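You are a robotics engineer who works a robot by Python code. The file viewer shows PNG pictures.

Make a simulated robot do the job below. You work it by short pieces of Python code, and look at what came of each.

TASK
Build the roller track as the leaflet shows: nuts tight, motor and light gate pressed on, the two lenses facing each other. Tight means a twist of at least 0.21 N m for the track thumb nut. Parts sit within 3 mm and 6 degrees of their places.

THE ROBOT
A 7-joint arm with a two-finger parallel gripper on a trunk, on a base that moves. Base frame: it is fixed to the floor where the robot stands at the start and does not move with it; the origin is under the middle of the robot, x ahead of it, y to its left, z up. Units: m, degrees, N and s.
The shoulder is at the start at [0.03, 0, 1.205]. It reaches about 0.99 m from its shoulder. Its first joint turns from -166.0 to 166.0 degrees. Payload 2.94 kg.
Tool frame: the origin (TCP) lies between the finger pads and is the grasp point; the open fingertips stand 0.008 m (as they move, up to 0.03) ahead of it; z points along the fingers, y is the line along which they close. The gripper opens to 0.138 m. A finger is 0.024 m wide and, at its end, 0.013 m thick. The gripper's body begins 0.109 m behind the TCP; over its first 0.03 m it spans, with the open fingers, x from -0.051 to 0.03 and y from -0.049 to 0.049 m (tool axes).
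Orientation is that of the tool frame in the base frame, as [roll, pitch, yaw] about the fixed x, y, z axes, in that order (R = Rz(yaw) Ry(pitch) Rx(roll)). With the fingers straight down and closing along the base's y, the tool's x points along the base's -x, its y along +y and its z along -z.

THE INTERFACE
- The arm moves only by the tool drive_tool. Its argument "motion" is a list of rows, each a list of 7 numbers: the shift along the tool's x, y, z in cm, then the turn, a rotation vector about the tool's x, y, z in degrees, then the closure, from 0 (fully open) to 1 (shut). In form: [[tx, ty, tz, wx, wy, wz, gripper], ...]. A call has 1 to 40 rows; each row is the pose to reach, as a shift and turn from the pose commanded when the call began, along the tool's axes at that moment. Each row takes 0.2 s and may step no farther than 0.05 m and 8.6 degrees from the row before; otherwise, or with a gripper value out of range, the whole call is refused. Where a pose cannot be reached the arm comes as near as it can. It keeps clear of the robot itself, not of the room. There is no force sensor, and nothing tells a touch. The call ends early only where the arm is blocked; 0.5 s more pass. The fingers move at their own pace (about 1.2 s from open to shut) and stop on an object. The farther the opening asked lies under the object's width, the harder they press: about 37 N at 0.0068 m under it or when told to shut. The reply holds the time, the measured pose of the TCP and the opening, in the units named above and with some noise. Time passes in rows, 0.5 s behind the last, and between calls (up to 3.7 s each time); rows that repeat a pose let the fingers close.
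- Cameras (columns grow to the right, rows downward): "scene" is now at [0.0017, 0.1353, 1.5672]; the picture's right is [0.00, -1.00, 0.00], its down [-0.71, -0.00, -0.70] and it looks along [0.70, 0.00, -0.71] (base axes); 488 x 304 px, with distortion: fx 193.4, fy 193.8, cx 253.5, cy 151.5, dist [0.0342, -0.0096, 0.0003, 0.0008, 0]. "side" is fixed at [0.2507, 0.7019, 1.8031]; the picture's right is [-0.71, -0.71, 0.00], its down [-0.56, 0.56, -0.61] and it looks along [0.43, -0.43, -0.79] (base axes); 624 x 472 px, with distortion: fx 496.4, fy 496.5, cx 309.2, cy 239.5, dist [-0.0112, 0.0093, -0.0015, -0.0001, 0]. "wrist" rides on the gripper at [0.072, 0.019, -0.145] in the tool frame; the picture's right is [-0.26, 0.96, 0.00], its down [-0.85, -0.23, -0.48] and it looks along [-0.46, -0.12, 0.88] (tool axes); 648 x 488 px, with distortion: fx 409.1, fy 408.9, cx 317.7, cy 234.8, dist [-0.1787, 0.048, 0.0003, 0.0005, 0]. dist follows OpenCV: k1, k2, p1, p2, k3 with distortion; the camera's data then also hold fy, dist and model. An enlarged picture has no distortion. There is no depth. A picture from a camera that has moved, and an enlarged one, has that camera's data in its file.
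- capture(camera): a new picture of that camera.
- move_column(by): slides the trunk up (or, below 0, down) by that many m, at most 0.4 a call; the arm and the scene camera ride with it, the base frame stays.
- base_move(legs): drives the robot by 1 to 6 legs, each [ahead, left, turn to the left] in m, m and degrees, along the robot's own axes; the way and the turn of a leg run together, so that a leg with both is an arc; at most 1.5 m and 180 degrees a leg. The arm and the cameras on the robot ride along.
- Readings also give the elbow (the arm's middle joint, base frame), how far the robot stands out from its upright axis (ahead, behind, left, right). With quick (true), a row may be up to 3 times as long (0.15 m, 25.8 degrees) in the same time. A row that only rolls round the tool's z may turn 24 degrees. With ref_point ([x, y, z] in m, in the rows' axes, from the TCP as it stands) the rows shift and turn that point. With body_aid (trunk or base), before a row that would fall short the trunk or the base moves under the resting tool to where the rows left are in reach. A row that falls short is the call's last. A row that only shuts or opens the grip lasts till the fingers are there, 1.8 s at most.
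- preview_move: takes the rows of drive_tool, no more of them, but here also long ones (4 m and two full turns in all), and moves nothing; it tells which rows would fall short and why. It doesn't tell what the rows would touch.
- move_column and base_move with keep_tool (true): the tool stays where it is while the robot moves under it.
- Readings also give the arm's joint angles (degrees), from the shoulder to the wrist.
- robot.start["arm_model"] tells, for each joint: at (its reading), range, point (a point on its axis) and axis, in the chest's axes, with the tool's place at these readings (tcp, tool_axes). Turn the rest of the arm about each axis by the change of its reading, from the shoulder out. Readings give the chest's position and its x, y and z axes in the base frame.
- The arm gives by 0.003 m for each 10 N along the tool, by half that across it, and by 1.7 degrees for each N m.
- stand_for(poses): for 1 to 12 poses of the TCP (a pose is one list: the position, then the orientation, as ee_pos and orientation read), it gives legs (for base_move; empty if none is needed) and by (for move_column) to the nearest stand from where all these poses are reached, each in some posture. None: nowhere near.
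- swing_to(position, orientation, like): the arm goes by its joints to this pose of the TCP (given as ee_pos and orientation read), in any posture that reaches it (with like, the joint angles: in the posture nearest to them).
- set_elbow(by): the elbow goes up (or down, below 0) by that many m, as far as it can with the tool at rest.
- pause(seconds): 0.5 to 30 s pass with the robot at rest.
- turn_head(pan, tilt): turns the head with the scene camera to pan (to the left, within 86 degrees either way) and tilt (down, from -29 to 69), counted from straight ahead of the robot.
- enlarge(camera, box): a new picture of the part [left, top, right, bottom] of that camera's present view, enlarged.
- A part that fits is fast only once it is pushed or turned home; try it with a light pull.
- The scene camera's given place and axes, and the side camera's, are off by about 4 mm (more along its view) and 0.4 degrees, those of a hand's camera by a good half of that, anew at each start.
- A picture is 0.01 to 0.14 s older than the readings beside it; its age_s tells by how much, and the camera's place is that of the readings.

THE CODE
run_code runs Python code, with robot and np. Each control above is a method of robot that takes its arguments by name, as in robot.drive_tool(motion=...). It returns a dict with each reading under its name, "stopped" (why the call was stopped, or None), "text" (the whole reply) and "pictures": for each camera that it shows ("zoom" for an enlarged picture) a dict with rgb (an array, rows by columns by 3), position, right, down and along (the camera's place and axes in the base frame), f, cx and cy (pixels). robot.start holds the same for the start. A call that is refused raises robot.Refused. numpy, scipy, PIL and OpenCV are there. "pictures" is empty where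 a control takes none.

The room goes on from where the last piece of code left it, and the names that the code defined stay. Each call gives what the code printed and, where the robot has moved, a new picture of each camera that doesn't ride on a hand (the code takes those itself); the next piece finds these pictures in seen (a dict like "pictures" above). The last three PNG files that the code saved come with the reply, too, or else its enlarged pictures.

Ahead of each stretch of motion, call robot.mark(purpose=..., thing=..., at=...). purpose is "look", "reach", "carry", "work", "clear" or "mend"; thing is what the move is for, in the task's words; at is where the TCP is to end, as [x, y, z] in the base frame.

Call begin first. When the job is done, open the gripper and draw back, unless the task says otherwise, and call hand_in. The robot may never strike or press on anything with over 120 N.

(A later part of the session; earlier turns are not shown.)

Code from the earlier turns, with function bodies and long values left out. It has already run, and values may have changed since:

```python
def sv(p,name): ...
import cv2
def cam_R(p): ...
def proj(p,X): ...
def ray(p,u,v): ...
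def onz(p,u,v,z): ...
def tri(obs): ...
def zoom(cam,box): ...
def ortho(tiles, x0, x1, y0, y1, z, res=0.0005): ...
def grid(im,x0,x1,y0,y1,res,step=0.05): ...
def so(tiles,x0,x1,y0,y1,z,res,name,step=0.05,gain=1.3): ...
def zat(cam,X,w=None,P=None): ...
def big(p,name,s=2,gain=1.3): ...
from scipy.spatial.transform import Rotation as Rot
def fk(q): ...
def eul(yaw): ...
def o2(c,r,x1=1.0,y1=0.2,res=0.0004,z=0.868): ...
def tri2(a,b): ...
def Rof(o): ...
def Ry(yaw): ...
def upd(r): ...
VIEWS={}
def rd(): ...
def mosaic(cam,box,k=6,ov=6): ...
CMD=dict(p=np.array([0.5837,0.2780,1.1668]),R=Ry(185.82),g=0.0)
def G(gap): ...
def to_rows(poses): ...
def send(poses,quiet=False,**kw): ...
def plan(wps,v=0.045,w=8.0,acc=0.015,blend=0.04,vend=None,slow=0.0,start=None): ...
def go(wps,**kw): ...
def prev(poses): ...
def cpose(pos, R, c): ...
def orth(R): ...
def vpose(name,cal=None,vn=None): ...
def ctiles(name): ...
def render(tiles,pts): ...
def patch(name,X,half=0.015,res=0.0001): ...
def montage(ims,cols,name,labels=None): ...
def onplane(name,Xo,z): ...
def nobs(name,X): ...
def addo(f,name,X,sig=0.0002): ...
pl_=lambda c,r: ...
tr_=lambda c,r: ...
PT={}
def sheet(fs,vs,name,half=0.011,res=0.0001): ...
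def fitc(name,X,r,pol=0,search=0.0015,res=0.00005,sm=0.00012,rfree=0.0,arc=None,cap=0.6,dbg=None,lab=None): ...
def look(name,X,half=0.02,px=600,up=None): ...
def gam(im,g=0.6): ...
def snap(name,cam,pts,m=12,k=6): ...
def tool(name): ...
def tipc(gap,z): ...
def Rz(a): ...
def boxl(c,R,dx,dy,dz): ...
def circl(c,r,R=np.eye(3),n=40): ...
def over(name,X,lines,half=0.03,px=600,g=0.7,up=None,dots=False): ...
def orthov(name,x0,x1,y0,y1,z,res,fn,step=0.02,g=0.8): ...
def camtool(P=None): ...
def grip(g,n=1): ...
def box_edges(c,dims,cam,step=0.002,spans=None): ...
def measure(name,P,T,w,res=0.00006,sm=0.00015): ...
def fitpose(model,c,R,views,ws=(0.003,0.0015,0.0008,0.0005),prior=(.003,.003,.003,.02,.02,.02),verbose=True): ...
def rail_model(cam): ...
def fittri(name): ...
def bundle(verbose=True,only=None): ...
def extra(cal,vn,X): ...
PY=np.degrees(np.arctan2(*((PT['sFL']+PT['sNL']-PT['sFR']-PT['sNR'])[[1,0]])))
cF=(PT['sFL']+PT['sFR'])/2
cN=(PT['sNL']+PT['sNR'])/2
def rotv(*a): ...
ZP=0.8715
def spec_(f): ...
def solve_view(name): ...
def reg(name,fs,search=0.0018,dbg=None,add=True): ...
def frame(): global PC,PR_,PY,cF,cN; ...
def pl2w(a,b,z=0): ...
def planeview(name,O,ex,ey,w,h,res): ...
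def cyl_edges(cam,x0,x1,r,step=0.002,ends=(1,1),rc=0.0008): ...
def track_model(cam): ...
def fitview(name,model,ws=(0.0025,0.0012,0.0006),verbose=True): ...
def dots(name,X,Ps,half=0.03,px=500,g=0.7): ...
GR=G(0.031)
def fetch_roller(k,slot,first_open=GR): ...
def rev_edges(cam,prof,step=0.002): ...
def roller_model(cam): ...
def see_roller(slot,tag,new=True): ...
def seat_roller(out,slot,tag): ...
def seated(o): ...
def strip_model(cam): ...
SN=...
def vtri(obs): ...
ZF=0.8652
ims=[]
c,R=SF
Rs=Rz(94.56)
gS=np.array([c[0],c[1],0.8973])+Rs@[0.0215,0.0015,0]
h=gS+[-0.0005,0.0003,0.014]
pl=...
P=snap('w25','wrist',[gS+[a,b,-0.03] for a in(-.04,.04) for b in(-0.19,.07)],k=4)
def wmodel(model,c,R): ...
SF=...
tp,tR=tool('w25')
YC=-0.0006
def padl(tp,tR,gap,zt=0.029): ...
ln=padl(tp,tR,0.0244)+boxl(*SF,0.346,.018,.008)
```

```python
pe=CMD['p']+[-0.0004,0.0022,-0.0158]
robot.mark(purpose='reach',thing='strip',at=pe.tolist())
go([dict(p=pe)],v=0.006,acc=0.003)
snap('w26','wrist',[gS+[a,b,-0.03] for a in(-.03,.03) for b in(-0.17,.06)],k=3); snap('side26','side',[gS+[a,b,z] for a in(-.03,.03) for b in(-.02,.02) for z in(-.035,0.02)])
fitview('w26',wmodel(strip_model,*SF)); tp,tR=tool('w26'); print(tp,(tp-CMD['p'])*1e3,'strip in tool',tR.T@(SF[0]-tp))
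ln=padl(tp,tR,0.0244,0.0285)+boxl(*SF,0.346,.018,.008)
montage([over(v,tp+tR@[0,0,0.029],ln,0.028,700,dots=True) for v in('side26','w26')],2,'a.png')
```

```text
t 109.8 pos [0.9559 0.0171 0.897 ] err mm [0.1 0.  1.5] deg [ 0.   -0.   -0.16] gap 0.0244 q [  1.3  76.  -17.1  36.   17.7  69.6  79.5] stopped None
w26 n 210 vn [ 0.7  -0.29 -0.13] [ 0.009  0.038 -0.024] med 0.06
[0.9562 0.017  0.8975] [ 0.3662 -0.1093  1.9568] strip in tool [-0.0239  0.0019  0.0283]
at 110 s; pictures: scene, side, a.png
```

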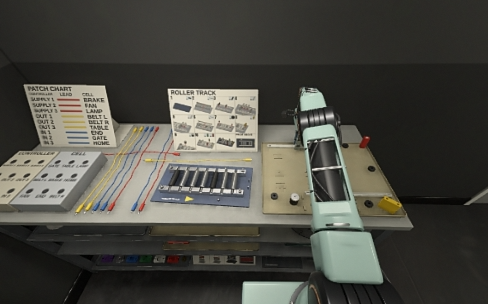

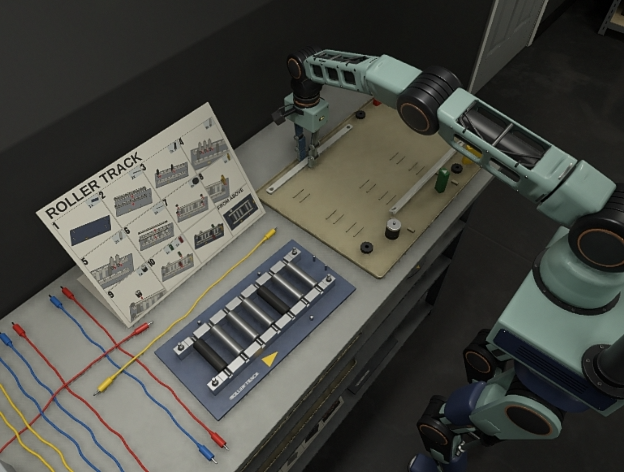

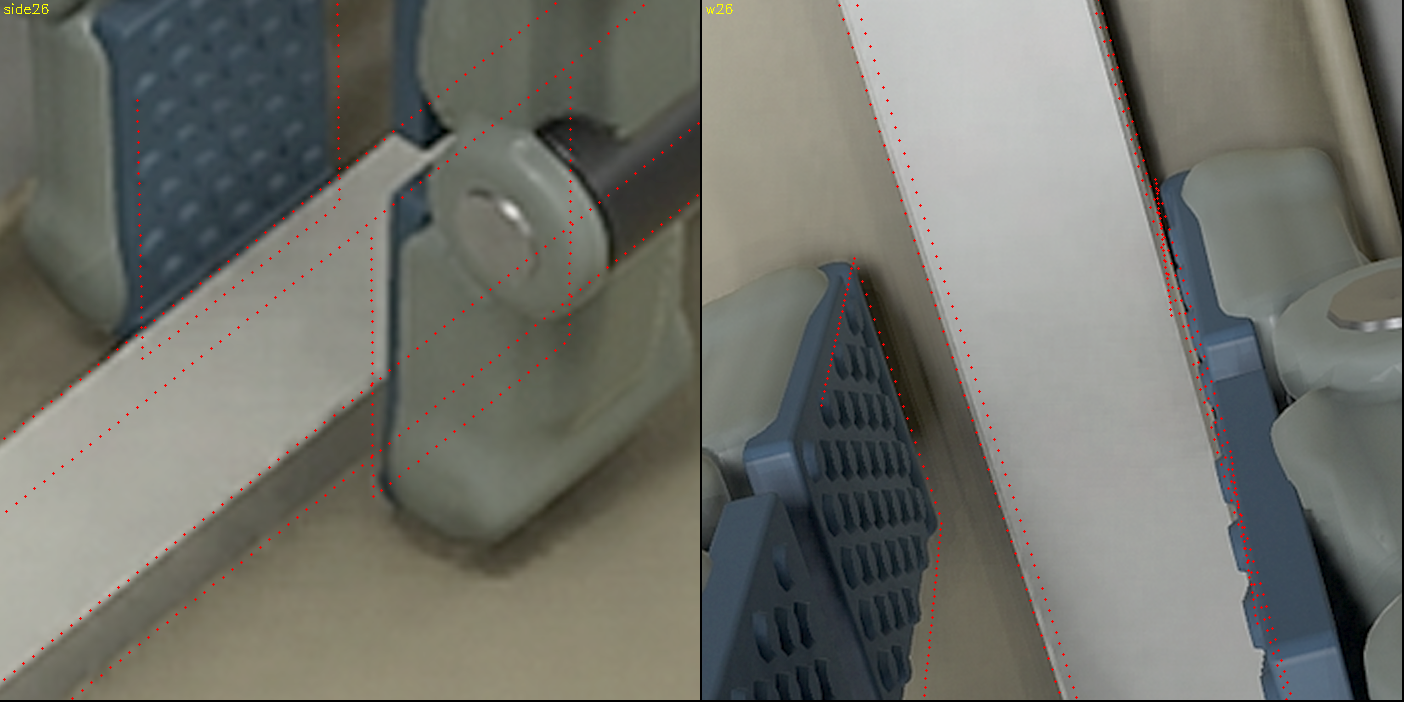

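```python
p1=CMD['p']+[0.0008,-0.0018,-0.0012]
send([(p1,CMD['R'],CMD['g']),(p1,CMD['R'],CMD['g']),(p1,CMD['R'],1.0)])
tg=np.r_[cF[:2],0.9595]+PR_@[0.022,0,0]-[0.0005,-0.0003,0]
robot.mark(purpose='carry',thing='strip',at=tg.tolist())
pl=plan([dict(p=p1+[-0.004,0,0.085],b=0.04),dict(p=tg+[0,0,0.025],R=Ry(PY),b=0.03),dict(p=tg)],v=0.04,acc=0.01)
send(pl)
def see_strip(tag,ks,off,new=True,zt=0.0272):
    w='w'+tag; sd='side'+tag; sc='scene'+tag; S_=(PT[ks[0]]+PT[ks[1]])/2
    if new:
        P=snap(w,'wrist',[S_+[a,b,0] for a in(-.11,.11) for b in(-0.17,.1)],k=3); big(P,'b.png',2,1)
        snap(sd,'side',[PT[k]+[0,0,z] for k in ks for z in(-0.03,0.03)]); snap(sc,'scene',[PT[k]+[0,0,z] for k in ks for z in(-0.03,0.03)])
    fitview(w,track_model); tp,tR=tool(w)
    c,R=fitpose(strip_model,tp+tR@[-off,YC,zt],tR@np.diag([1,-1,-1]),[w,sd],ws=(0.004,0.003,0.0015,0.0008,0.0005),prior=(.003,.001,.002,.03,.03,.01))
    ang=Rot.from_matrix(PR_.T@R).as_euler('xyz',degrees=True); print('in tool',tR.T@(c-tp),'ang',ang,'tool-cmd',(tp-CMD['p'])*1e3)
    for s,k in zip((1,-1),ks): print(k,(c+R@[s*0.16,0,-0.004]-PT[k])*1e3)
    ims=[dots(v,c+R@[a,0,-0.005],[strip_model(R.T@(vpose(v)[0]-c))[0]@R.T+c],0.03,450) for v,a in[(sd,0.155),(sd,-0.155),(sc,0.155),(w,0.07),(w,0.02),(w,-0.11)]]
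    montage(ims,3,'a.png'); return c,R,ang
out=see_strip('27',('sFL','sFR'),0.022)
```

```text
t 111.0 pos [0.9569 0.0135 0.8943] err mm [ 0.3 -1.8  0. ] deg [ 0.   -0.   -0.16] gap 0.0181 q [  1.6  76.7 -17.1  34.8  17.7  70.1  79.5] stopped None
t 115.0 pos [0.738  0.4441 0.9594] err mm [ 0.1 -1.6 -0.1] deg [0.1  0.1  0.22] gap 0.0181 q [-44.6  57.  -17.3  64.5  16.8  60.7 120.3] stopped None
w27 n 459 vn [ 0.52  0.29 -0.29] [-0.007  0.019 -0.071] med 0.24
fit shift mm [ 1.25 -0.18  1.07] deg [-1.68  0.01  0.09] [('w27', 232, 0.19), ('side27', 410, 0.1)]
in tool [-0.0208 -0.0004  0.0261] ang [-1.5258 -0.0792  0.4376] tool-cmd [ 0.9571 -0.686   0.3312]
sFL [-1.0784  0.8475 12.4656]
sFR [ 1.387   0.9475 12.0284]
at 115 s; pictures: scene, side, b.png, a.png
```

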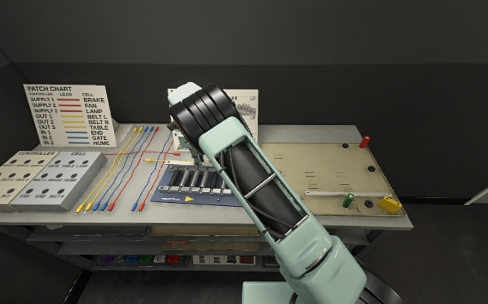

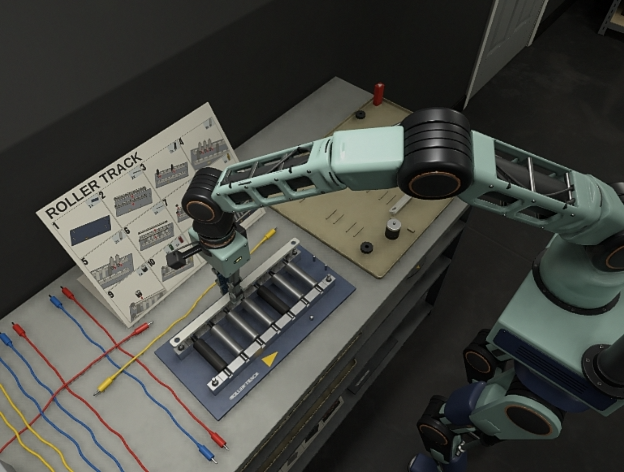

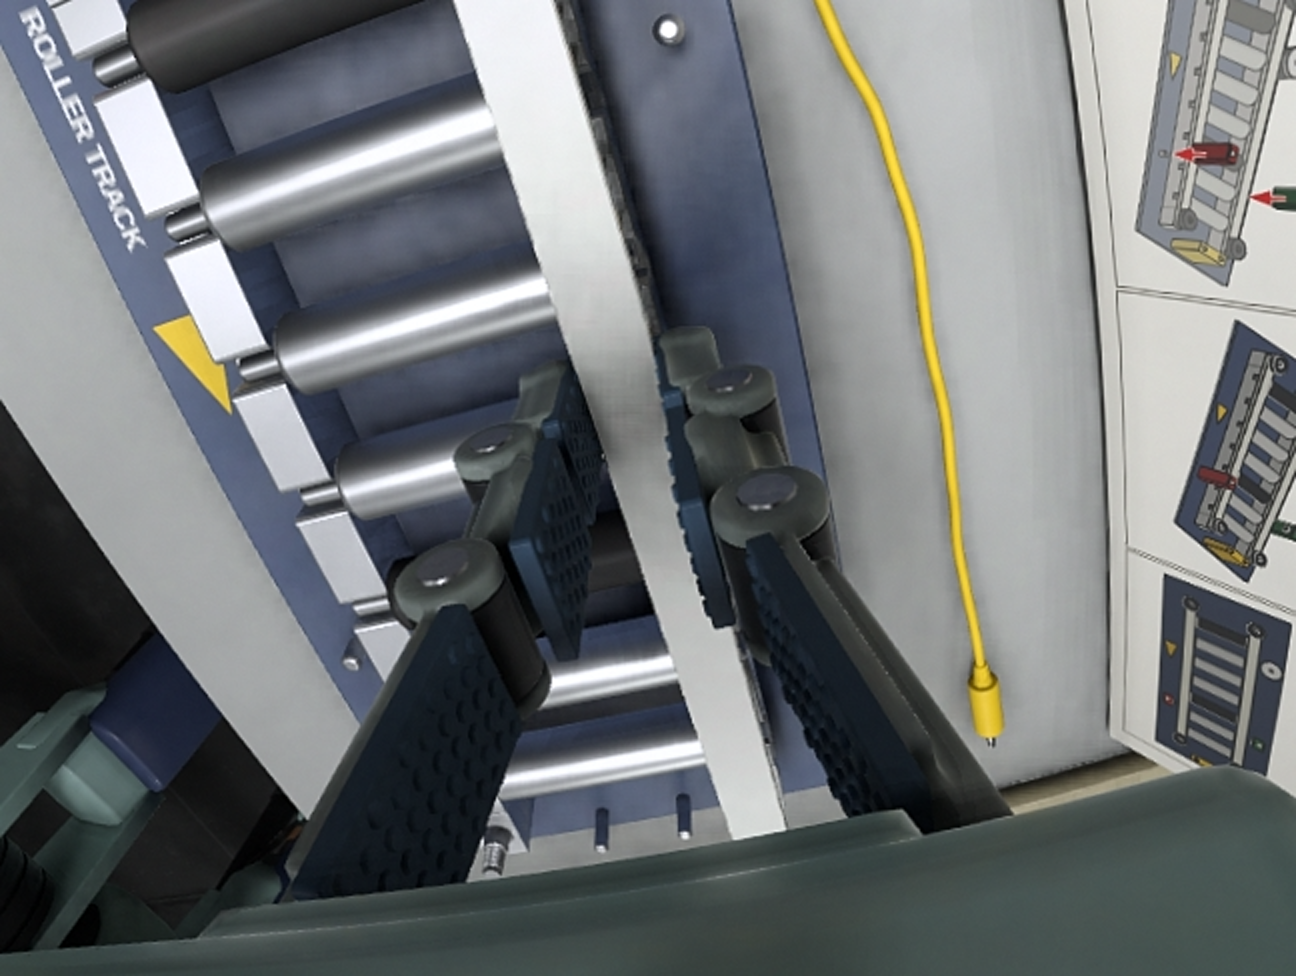

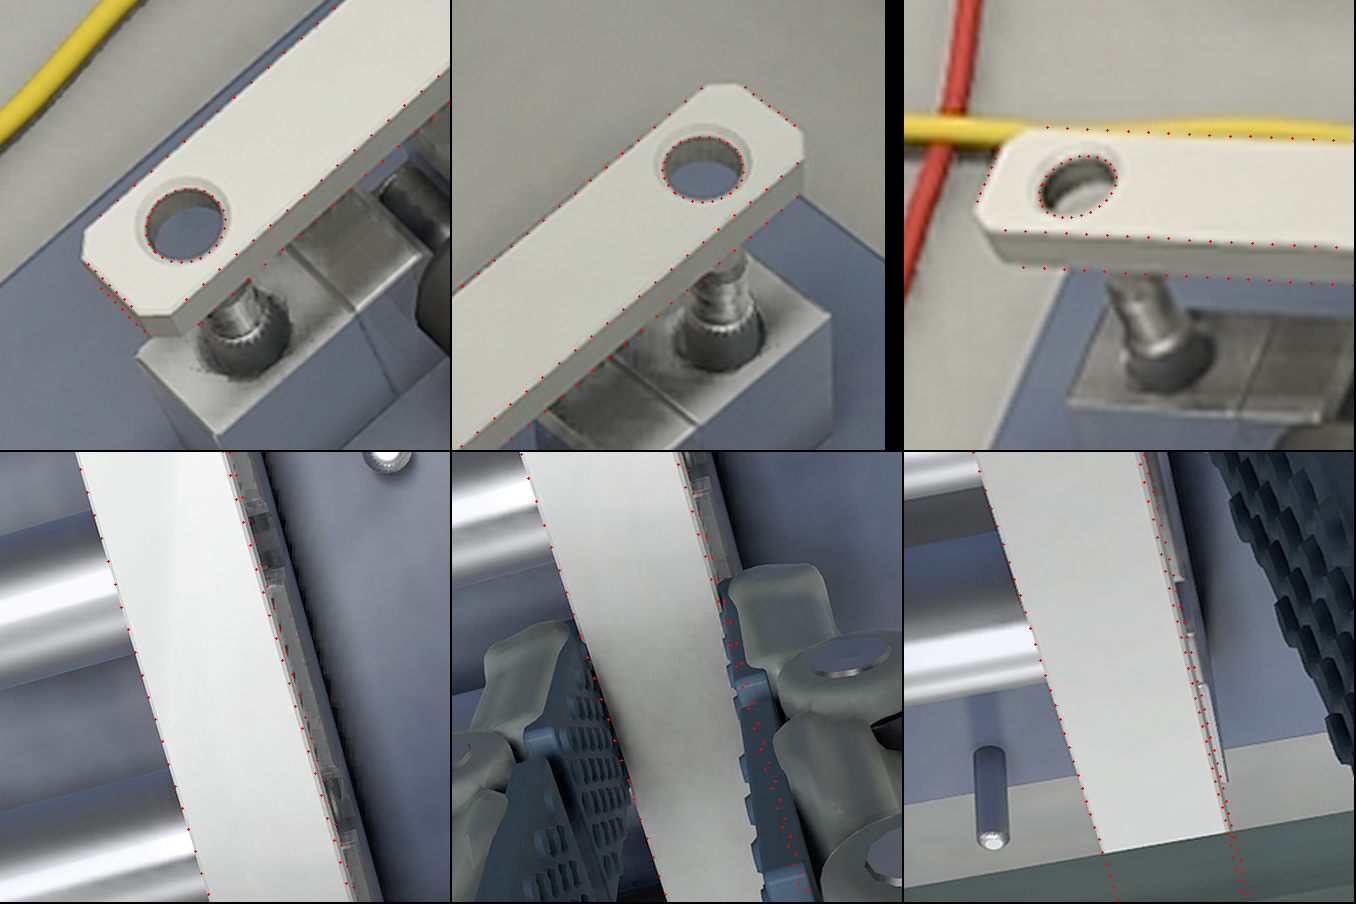

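```python
def lower_strip(out,ks,tag,short=0.0004):
    c,R,ang=out; S_=(PT[ks[0]]+PT[ks[1]])/2; Q=PR_@Rot.from_euler('xyz',[0,ang[1],ang[2]],degrees=True).as_matrix().T@PR_.T
    c2=CMD['p']+Q@(c-CMD['p']); p0=CMD['p']+np.r_[(S_-c2)[:2],0]; pe=p0+[0,0,(ZP+0.028+0.004+short)-c2[2]]
    robot.mark(purpose='carry',thing='strip',at=pe.tolist())
    go([dict(p=p0-[0,0,0.004],R=Q@CMD['R'],b=0.002),dict(p=pe)],v=0.005,acc=0.003)
    sd='side'+tag; snap(sd,'side',[PT[k]+[0,0,z] for k in ks for z in(-0.04,0.01)])
    cc=np.r_[S_[:2],ZP+0.032]
    montage([dots(sd,cc+PR_@[a,0,0],[wmodel(strip_model,cc,PR_)(vpose(sd)[0])[0]],0.03,450) for a in(0.155,0.02,-0.155)],3,'a.png')
lower_strip(out,('sFL','sFR'),'28')
```

```text
t 117.1 pos [0.7372 0.4437 0.9314] err mm [-0.8 -1.1  1.7] deg [0.27 0.21 0.26] gap 0.0181 q [-44.4  59.4 -16.9  65.   17.4  57.9 120.3] stopped None
at 117 s; pictures: scene, side, a.png
```

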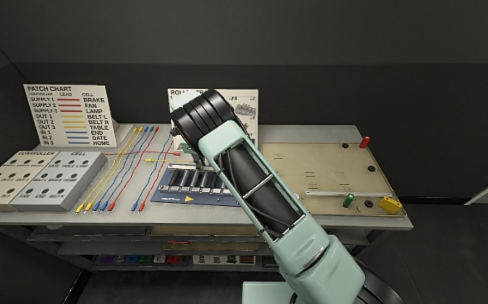

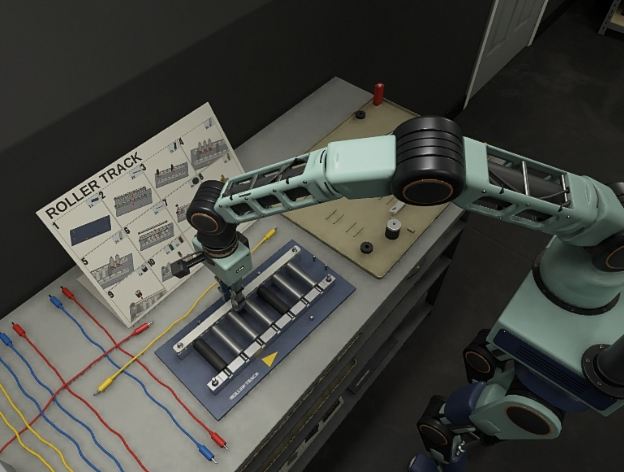

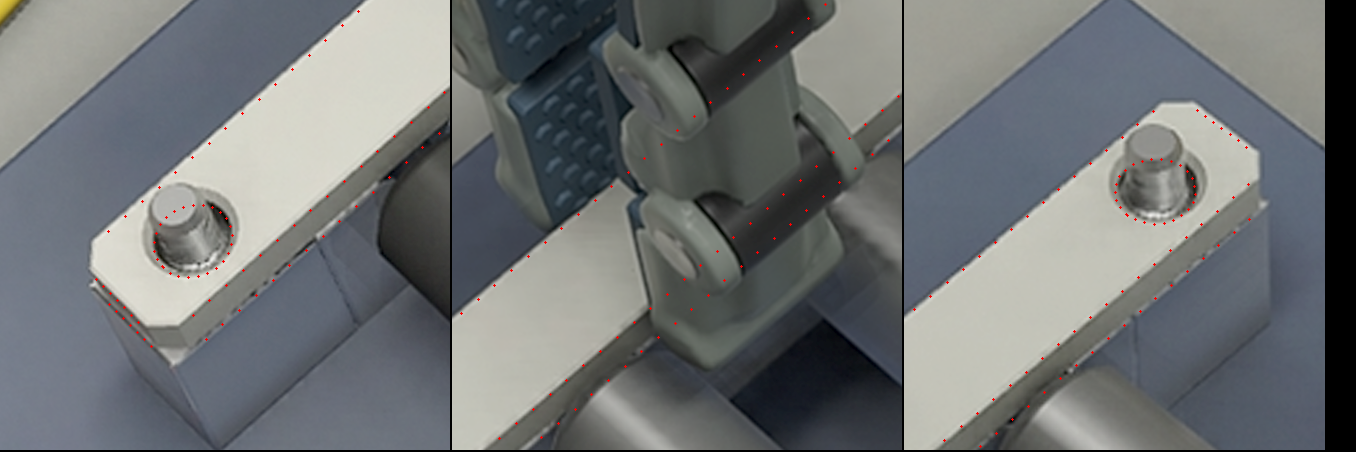

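```python
h=np.array([0.6955,-0.1795,0.919])
robot.mark(purpose='clear',thing='strip',at=[*map(float,CMD['p'][:2]),0.97]); grip(G(0.030))
robot.mark(purpose='reach',thing='strip',at=h.tolist())
go([dict(p=np.r_[CMD['p'][:2],0.98],b=0.03),dict(p=h+[0.005,0,0.06],R=Ry(94.7),b=0.035),dict(p=h)])
P=snap('w29','wrist',[h+[a,b,-0.04] for a in(-.09,.06) for b in(-0.19,.07)],k=4); big(P,'b.png',2,1)
snap('side29','side',[PT[k]+[0,0,z] for k in('sFL','sFR') for z in(-0.04,0.01)])
cc=np.r_[cF[:2],ZP+0.032]
montage([dots('side29',cc+PR_@[a,0,0],[wmodel(strip_model,cc,PR_)(vpose('side29')[0])[0]],0.022,500) for a in(0.155,-0.155)],3,'a.png')
```

```text
t 117.6 pos [0.7372 0.4438 0.931 ] err mm [-0.8 -1.   1.3] deg [ 0.18  0.1  -0.24] gap 0.0299 q [-44.4  59.4 -17.   65.   17.5  57.9 120.8] stopped None
t 121.8 pos [ 0.6952 -0.1802  0.9183] err mm [-0.3 -0.7 -0.7] deg [-0.21  0.08 -0.2 ] gap 0.0299 q [ 16.6  40.9 -18.1 106.5  20.1  35.7  44.3] stopped None
at 122 s; pictures: scene, side, b.png, a.png
```

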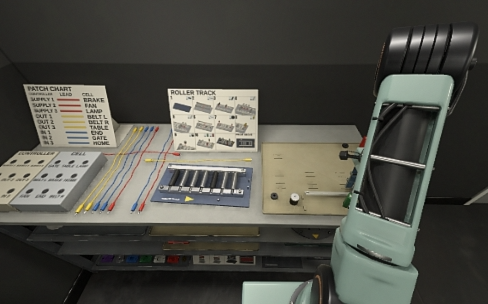

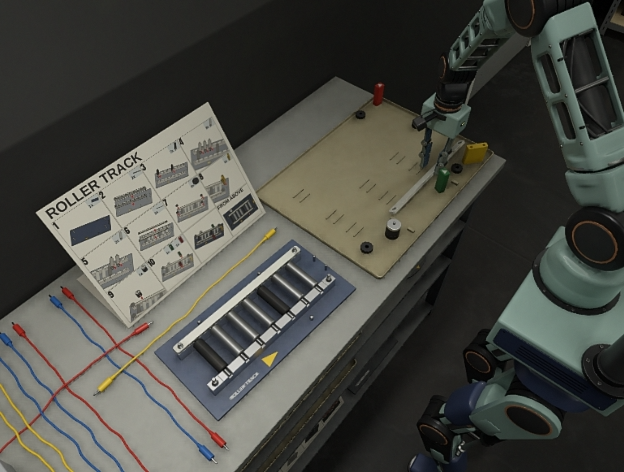

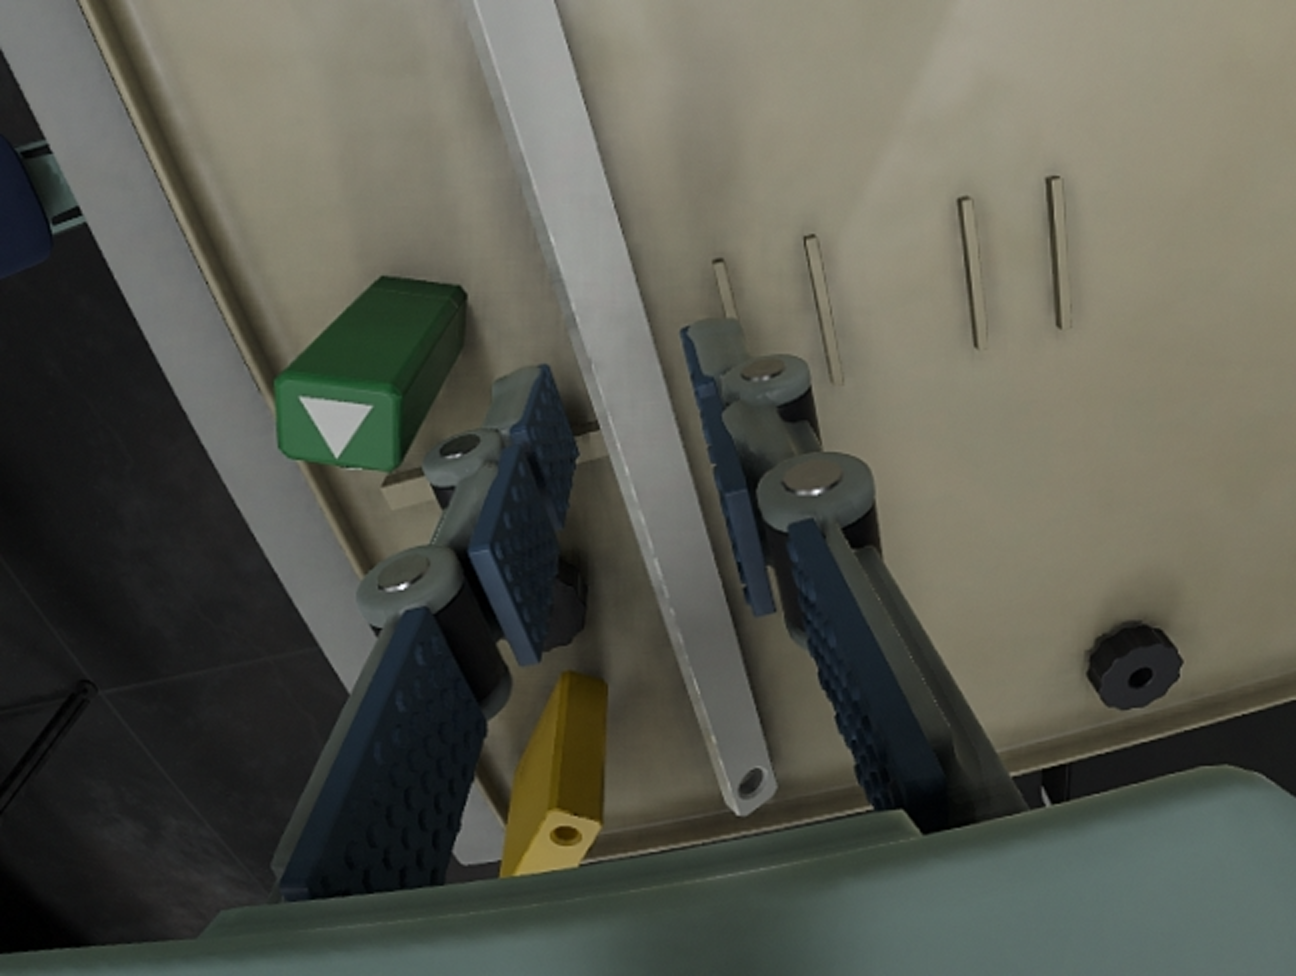

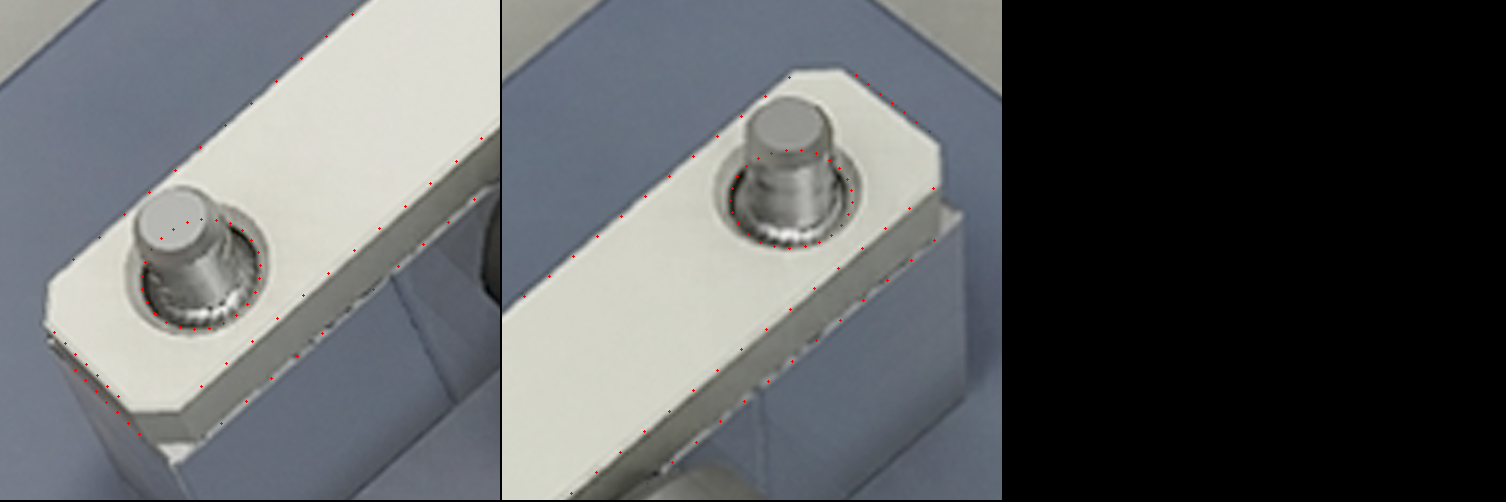

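```python
ST=0.007
SFx=fitpose(strip_model,SF[0],Rz(94.56),['side0','w1','w2','w7'],ws=(0.0012,0.0008,0.0005),prior=(.001,.001,.002,.0005,.0005,.003)); print('flat',SFx[0])
VIEWS['w29']['tiles']+=mosaic('wrist',[520,290,610,370],k=6)
dbg=[]; reg('w29',['n3'],dbg=dbg,search=0.003)
SN=fitpose(strip_model,SN[0],SN[1],['side0','w1','w2','w7','w29'],ws=(0.002,0.0015,0.0008,0.0005),prior=(.003,.003,.003,.1,.003,.01)); print(SN[0],Rot.from_matrix(SN[1]).as_euler('xyz',degrees=True))
tp,tR=tool('w29'); c,R=SN; print('tool',tp,(tp-CMD['p'])*1e3)
for n,b,z in[('near top',1,1),('near bottom',1,-1),('far top',-1,1),('far bottom',-1,-1)]:
    X=c+R@[0,b*.009,z*ST/2]; print(n,X,'in tool',tR.T@(X-tp))
montage([dots(v,c+R@[a,0,0],[wmodel(strip_model,c,R)(vpose(v)[0])[0]],0.025,450) for v,a in[('w29',0.0),('w29',-0.155),('side0',.155)]]+dbg,4,'a.png')
orthov('w29',0.62,0.76,-0.26,-0.12,0.8712,0.00016,'b.png',step=0.01,g=0.6)
```

```text
fit shift mm [0.04 0.06 0.35] deg [-0.03  0.01  0.03] [('side0', 412, 0.1), ('w1', 357, 0.14), ('w2', 338, 0.08), ('w7', 101, 0.09)]
flat [ 0.9598 -0.0067  0.8695]
w29 n3 [ 1.17 -1.82]
w29 vn [-0.41 -0.74  0.47] [ 0.041 -0.036 -0.017] res [-0.1 -0.2]
fit shift mm [-0.3  -0.1   0.16] deg [-2.92 -0.04  0.12] [('side0', 411, 0.1), ('w1', 217, 0.14), ('w2', 323, 0.24), ('w7', 161, 0.21), ('w29', 290, 0.22)]
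[ 0.6928 -0.176   0.8735] [30.4168 -0.0324 94.7902]
tool [ 0.6957 -0.1806  0.9186] [ 0.2022 -1.1492 -0.4304]
near top [ 0.6868 -0.1765  0.8811] in tool [ 0.0049 -0.0085  0.0375]
near bottom [ 0.6833 -0.1768  0.875 ] in tool [ 0.0049 -0.012   0.0435]
far top [ 0.7023 -0.1752  0.872 ] in tool [0.005  0.007  0.0466]
far bottom [ 0.6987 -0.1755  0.8659] in tool [0.005  0.0035 0.0526]
at 122 s; pictures: a.png, b.png
```

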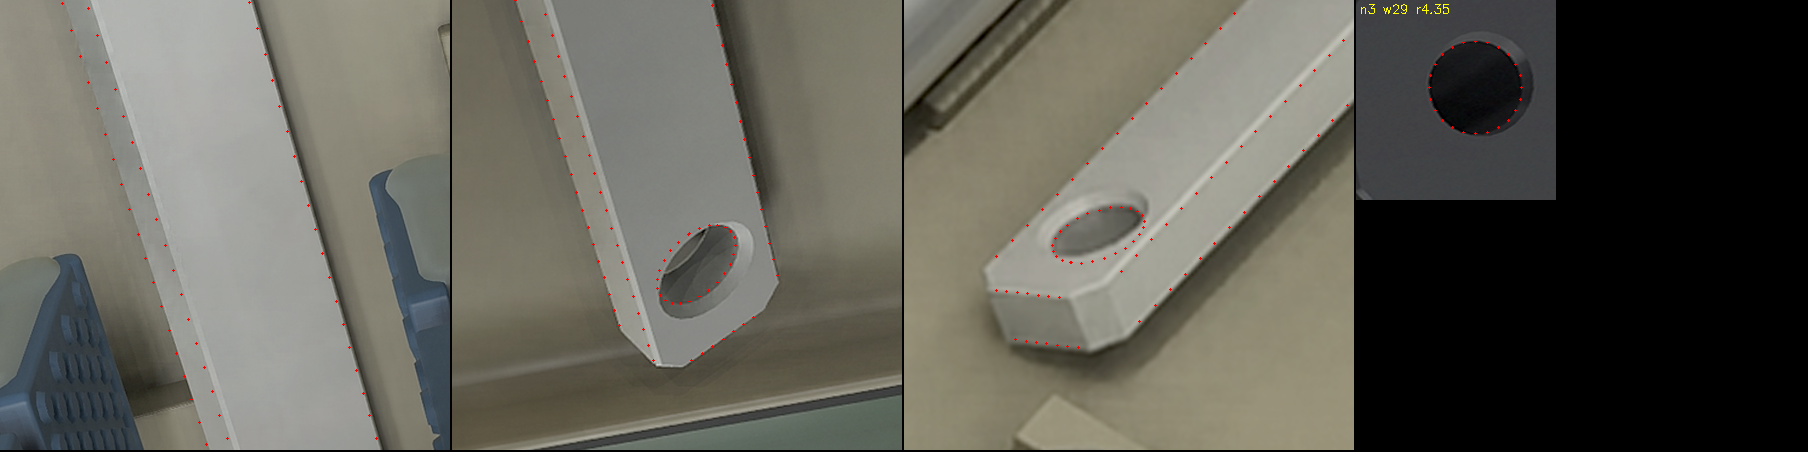

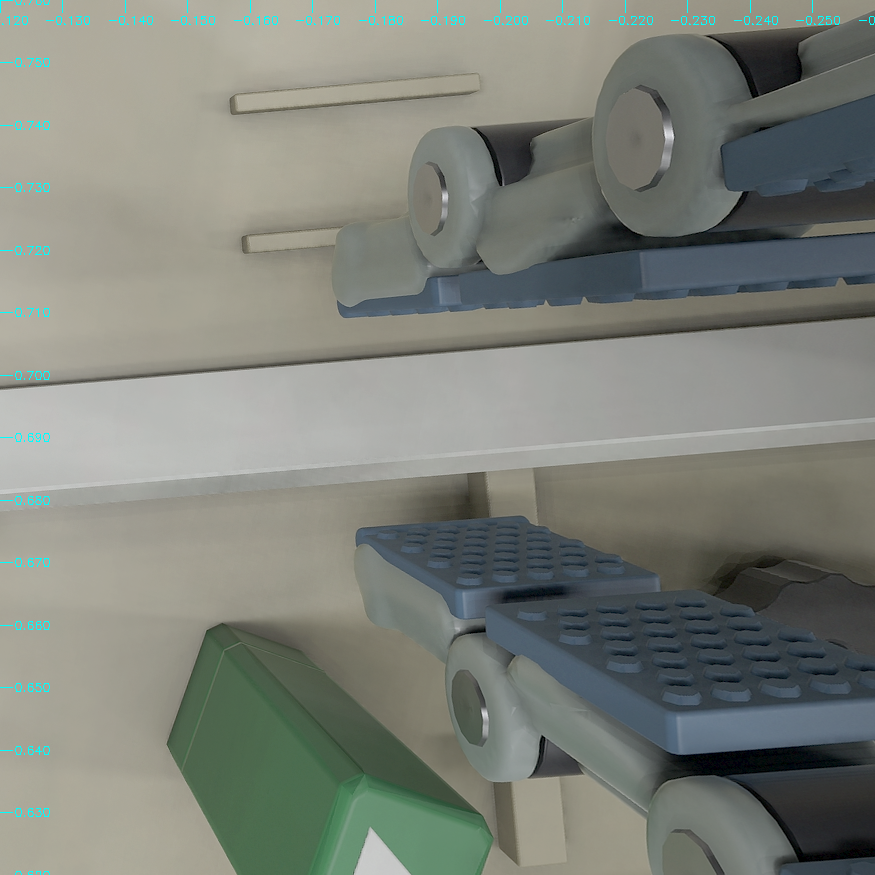

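```python
ex,ey=CMD['R'][:,0],CMD['R'][:,1]; p0=CMD['p'].copy()
p1=p0+ex*0.0015+[0,0,-0.020]; p2=p1+ey*0.0096; p3=p2-ey*0.003+ex*0.006; p4=p0+ex*0.0264+ey*0.0066+[0,0,-0.020]
robot.mark(purpose='work',thing='strip',at=p4.tolist())
go([dict(p=p1,b=0.001),dict(p=p2,g=G(0.0245),b=0.0),dict(p=p3,b=0.002),dict(p=p4)],v=0.004,acc=0.003)
P=snap('w30','wrist',[h+[a,b,-0.05] for a in(-.06,.06) for b in(-0.18,.09)],k=4); big(P,'b.png',2,1)
snap('side30','side',[[0.69,0.0,0.87],[0.72,-0.36,0.87],[0.70,-0.16,0.93]])
c,R=fitpose(strip_model,[0.701,-0.176,0.8695],Rz(94.7),['side30','w30'],ws=(0.005,0.003,0.0015,0.0008,0.0005),prior=(.003,.005,.002,.1,.003,.02)); print(c,Rot.from_matrix(R).as_euler('xyz',degrees=True))
tp,tR=tool('w30'); print(tp,'in tool',tR.T@(c-tp))
montage([dots(v,c+R@[a,0,0],[wmodel(strip_model,c,R)(vpose(v)[0])[0]],0.03,450) for v,a in[('w30',0.02),('w30',-0.155),('side30',.155),('side30',0.02),('side30',-.155)]],3,'a.png')
```

```text
t 125.3 pos [ 0.6995 -0.1537  0.8987] err mm [-0.4 -1.1 -0.3] deg [-0.31  0.07  0.1 ] gap 0.0247 q [ 14.   42.6 -17.1 107.7  21.2  32.8  46.2] stopped None
fit shift mm [2.39 0.22 0.94] deg [ 0.25 -0.03  0.12] [('side30', 387, 0.08), ('w30', 264, 0.13)]
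[ 0.7006 -0.1736  0.8704] [ 0.2487 -0.0333 94.8228]
[ 0.6996 -0.1529  0.9   ] in tool [-0.0206 -0.0007  0.0296]
at 125 s; pictures: scene, side, b.png, a.png
```

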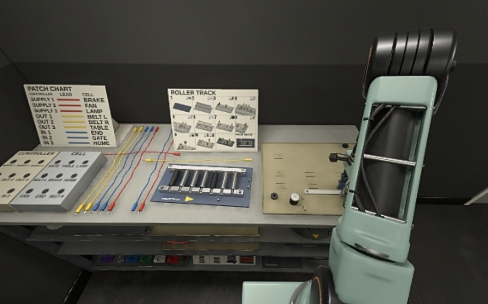

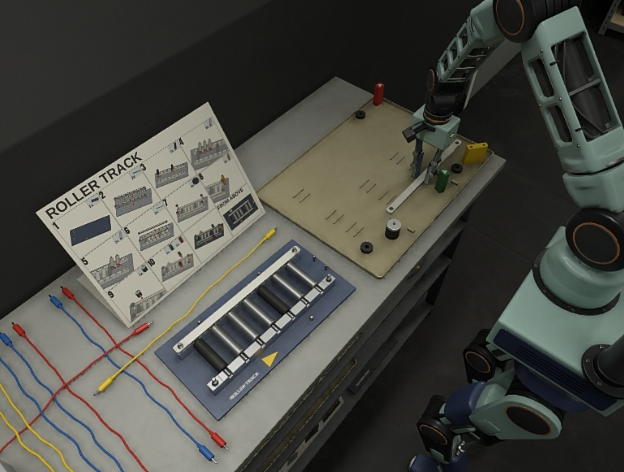

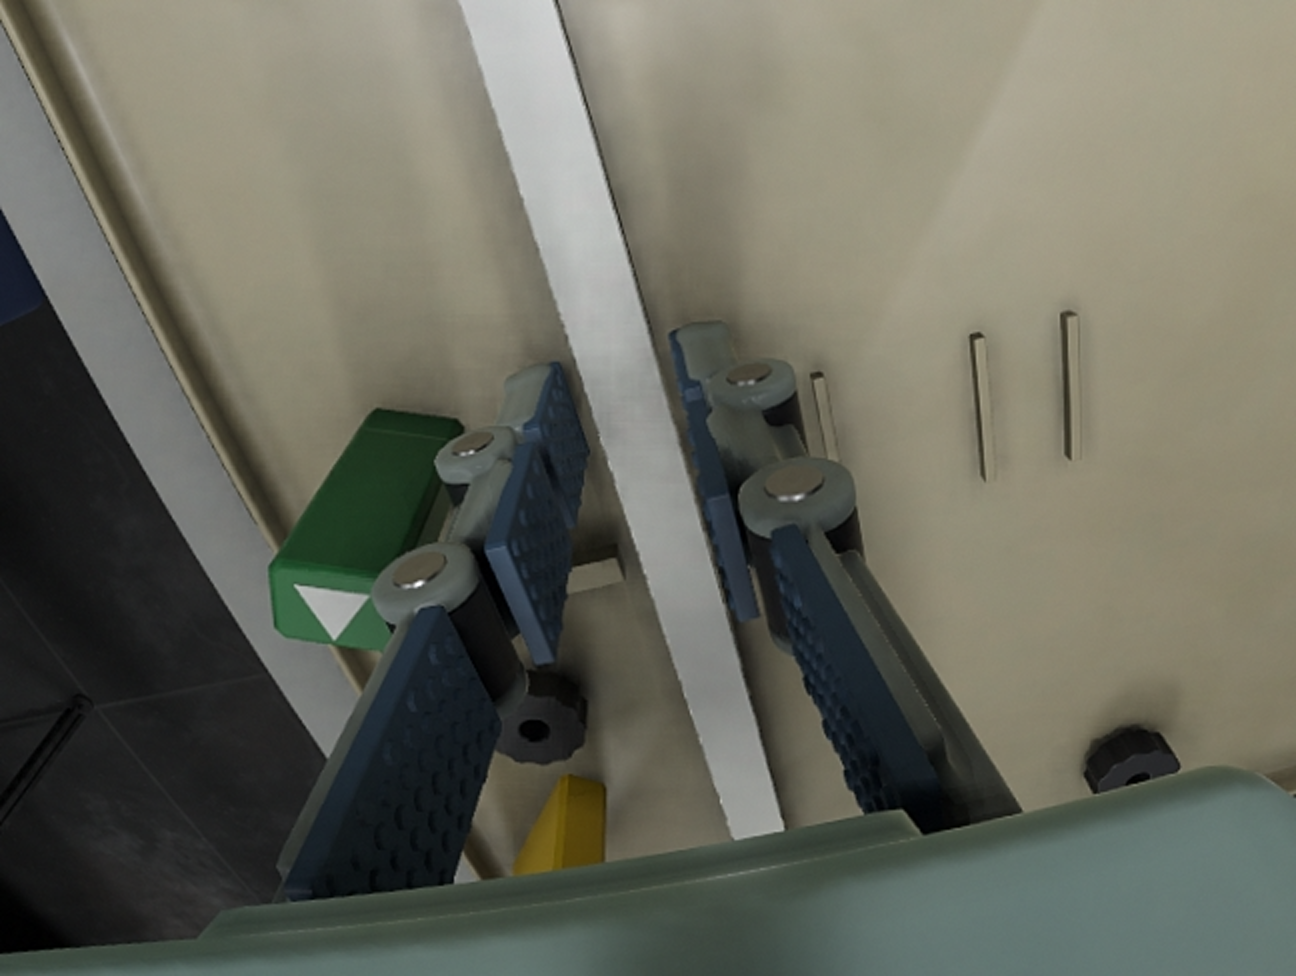

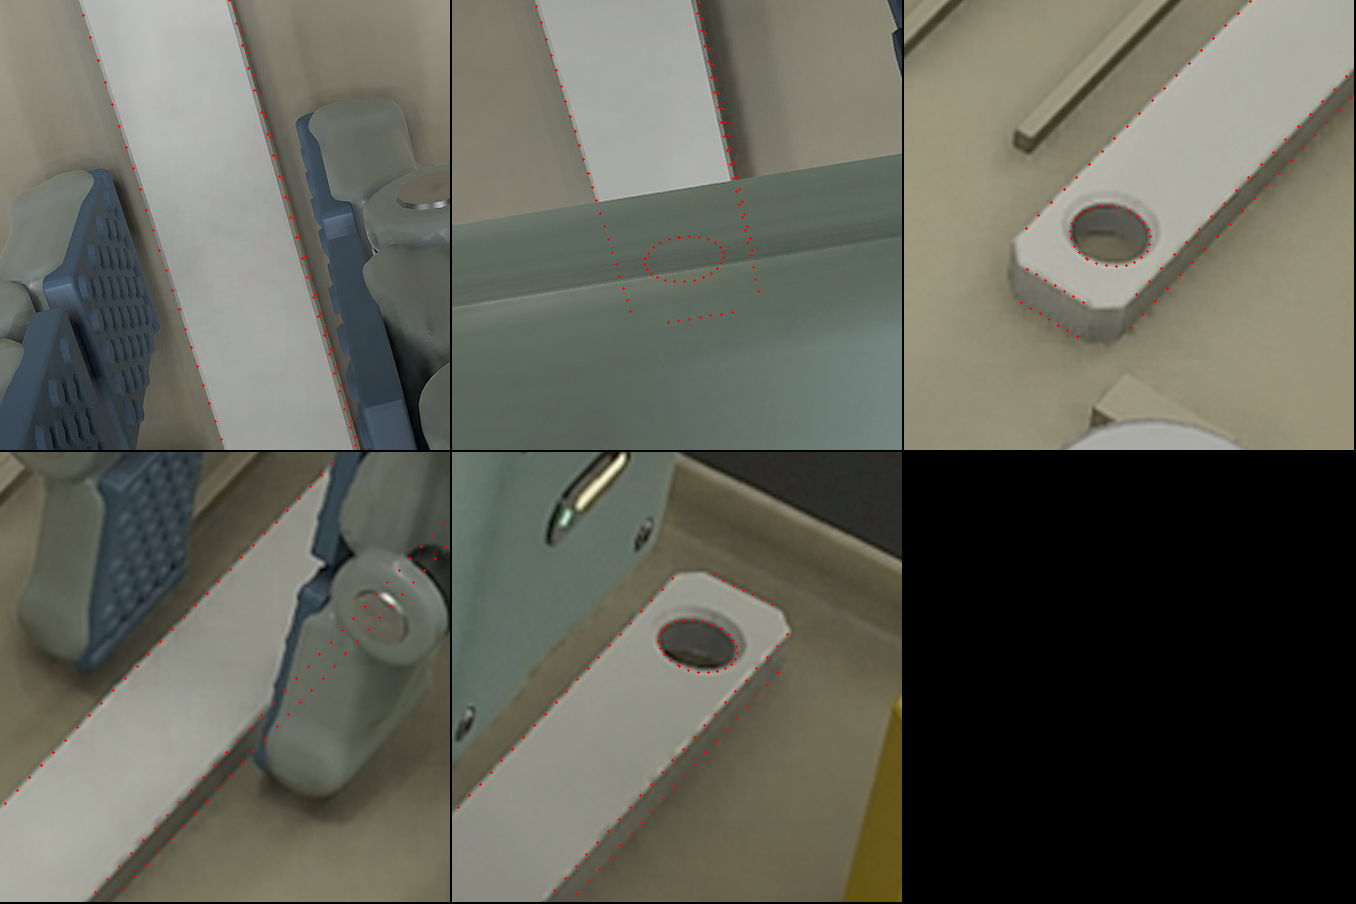

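```python
p1=CMD['p']+[0,0.0005,-0.0026]
robot.mark(purpose='reach',thing='strip',at=p1.tolist())
send([(p1,CMD['R'],CMD['g']),(p1,CMD['R'],CMD['g']),(p1,CMD['R'],1.0)])
tg=np.r_[cN[:2],0.9585]+PR_@[0.0212,0,0]-[0.0005,-0.0003,0]
robot.mark(purpose='carry',thing='strip',at=tg.tolist())
go([dict(p=p1+[0.003,0,0.095],b=0.04),dict(p=tg+[0,0,0.025],R=Ry(PY-0.1),b=0.03),dict(p=tg)],v=0.04,acc=0.01)
out=see_strip('31',('sNL','sNR'),0.0212)
```

```text
t 126.4 pos [ 0.6996 -0.1529  0.8976] err mm [-0.3 -0.8  1.2] deg [-0.31  0.07  0.1 ] gap 0.018 q [ 14.1  42.9 -17.  107.6  21.3  32.7  46.2] stopped None
t 131.2 pos [0.6326 0.4391 0.9595] err mm [-1.4 -2.3  1. ] deg [-0.    0.1  -0.18] gap 0.0 q [-52.9  45.1 -15.4  87.7  14.5  49.2 126.5] stopped None
w31 n 413 vn [ 0.09 -0.2   0.75] [-0.027  0.01   0.025] med 0.18
fit shift mm [-1.88 -2.67 -0.31] deg [3.72 0.28 0.09] [('w31', 108, 0.16), ('side31', 193, 0.14)]
in tool [-0.0231  0.0021  0.0275] ang [ 3.8443  0.3558 -0.0802] tool-cmd [-0.4192 -0.6898  1.7971]
sNL [ 1.0461 -2.2592 10.4233]
sNR [ 0.5764 -2.3106 12.4213]
at 131 s; pictures: scene, side, b.png, a.png
```

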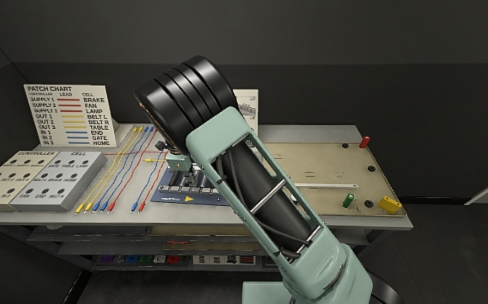

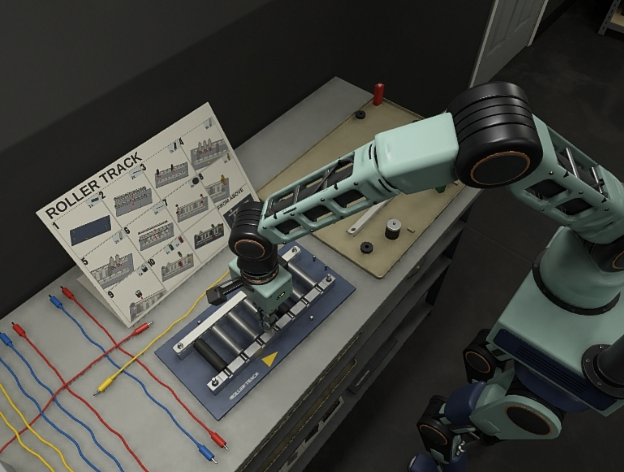

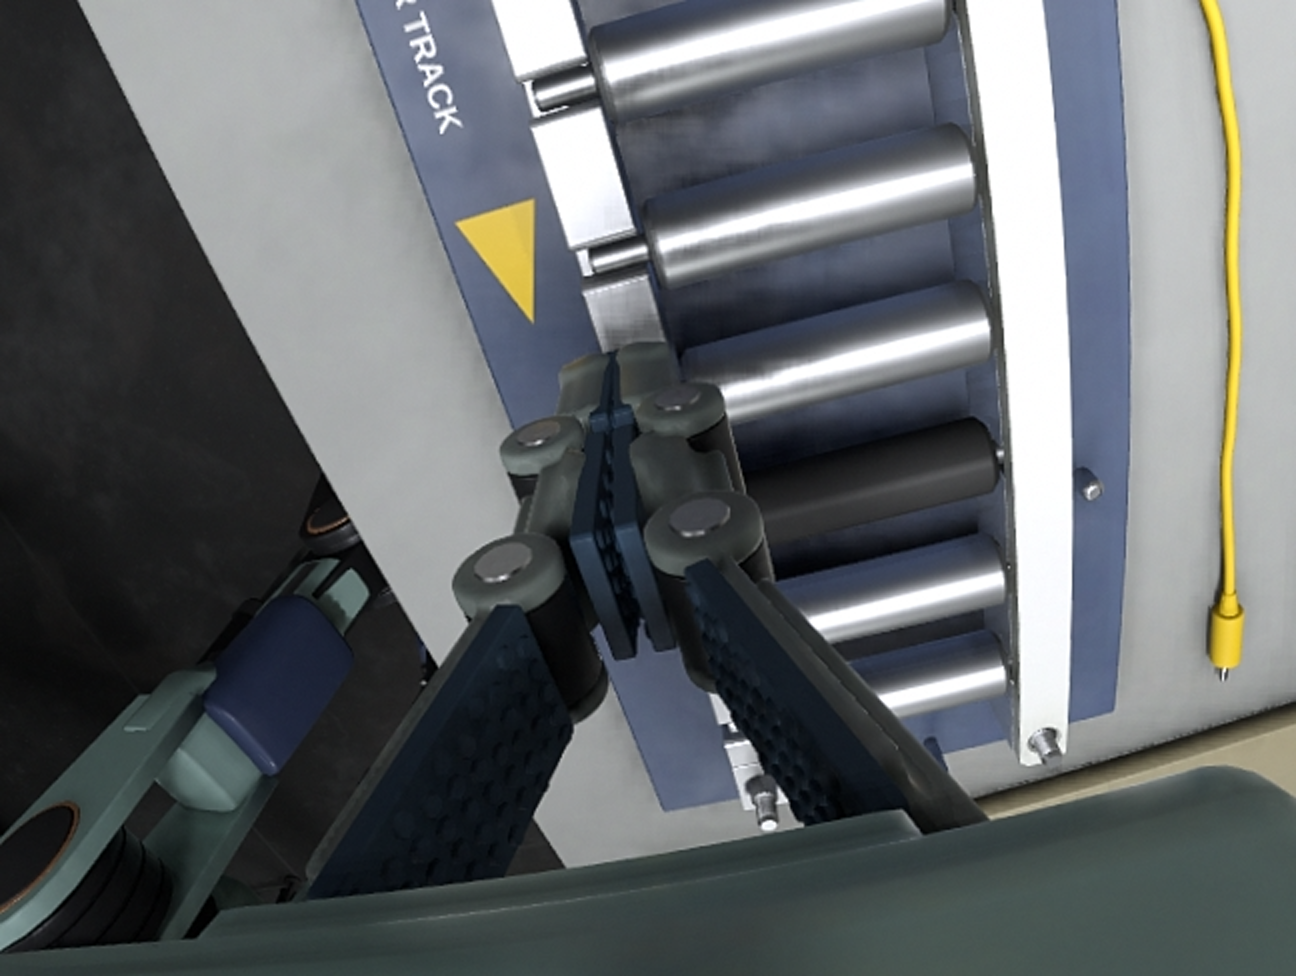

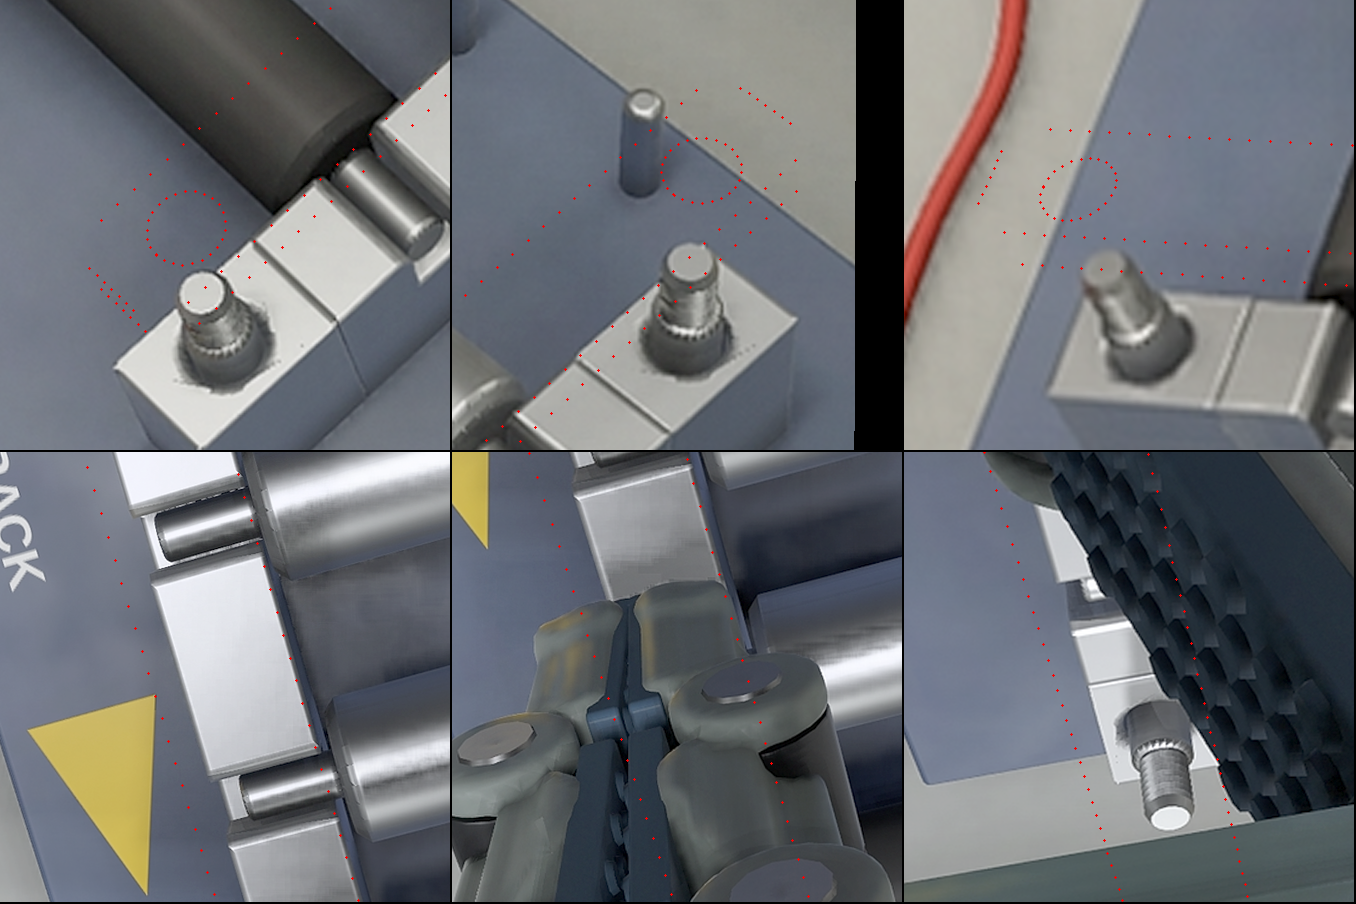

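```python
snap('side32','side',[[0.56,0.19,0.87],[0.86,0.19,0.87],[0.6,-0.37,0.93],[0.86,-0.37,0.87]])
snap('scene32','scene',[[0.56,0.19,0.87],[0.86,0.19,0.87],[0.6,-0.37,0.93],[0.86,-0.37,0.87]])
orthov('side32',0.58,0.84,-0.38,0.2,0.8732,0.0004,'a.png',step=0.05); orthov('scene32',0.58,0.84,-0.38,0.2,0.8732,0.0004,'b.png',step=0.05)
```

```text
at 131 s; pictures: a.png, b.png
```

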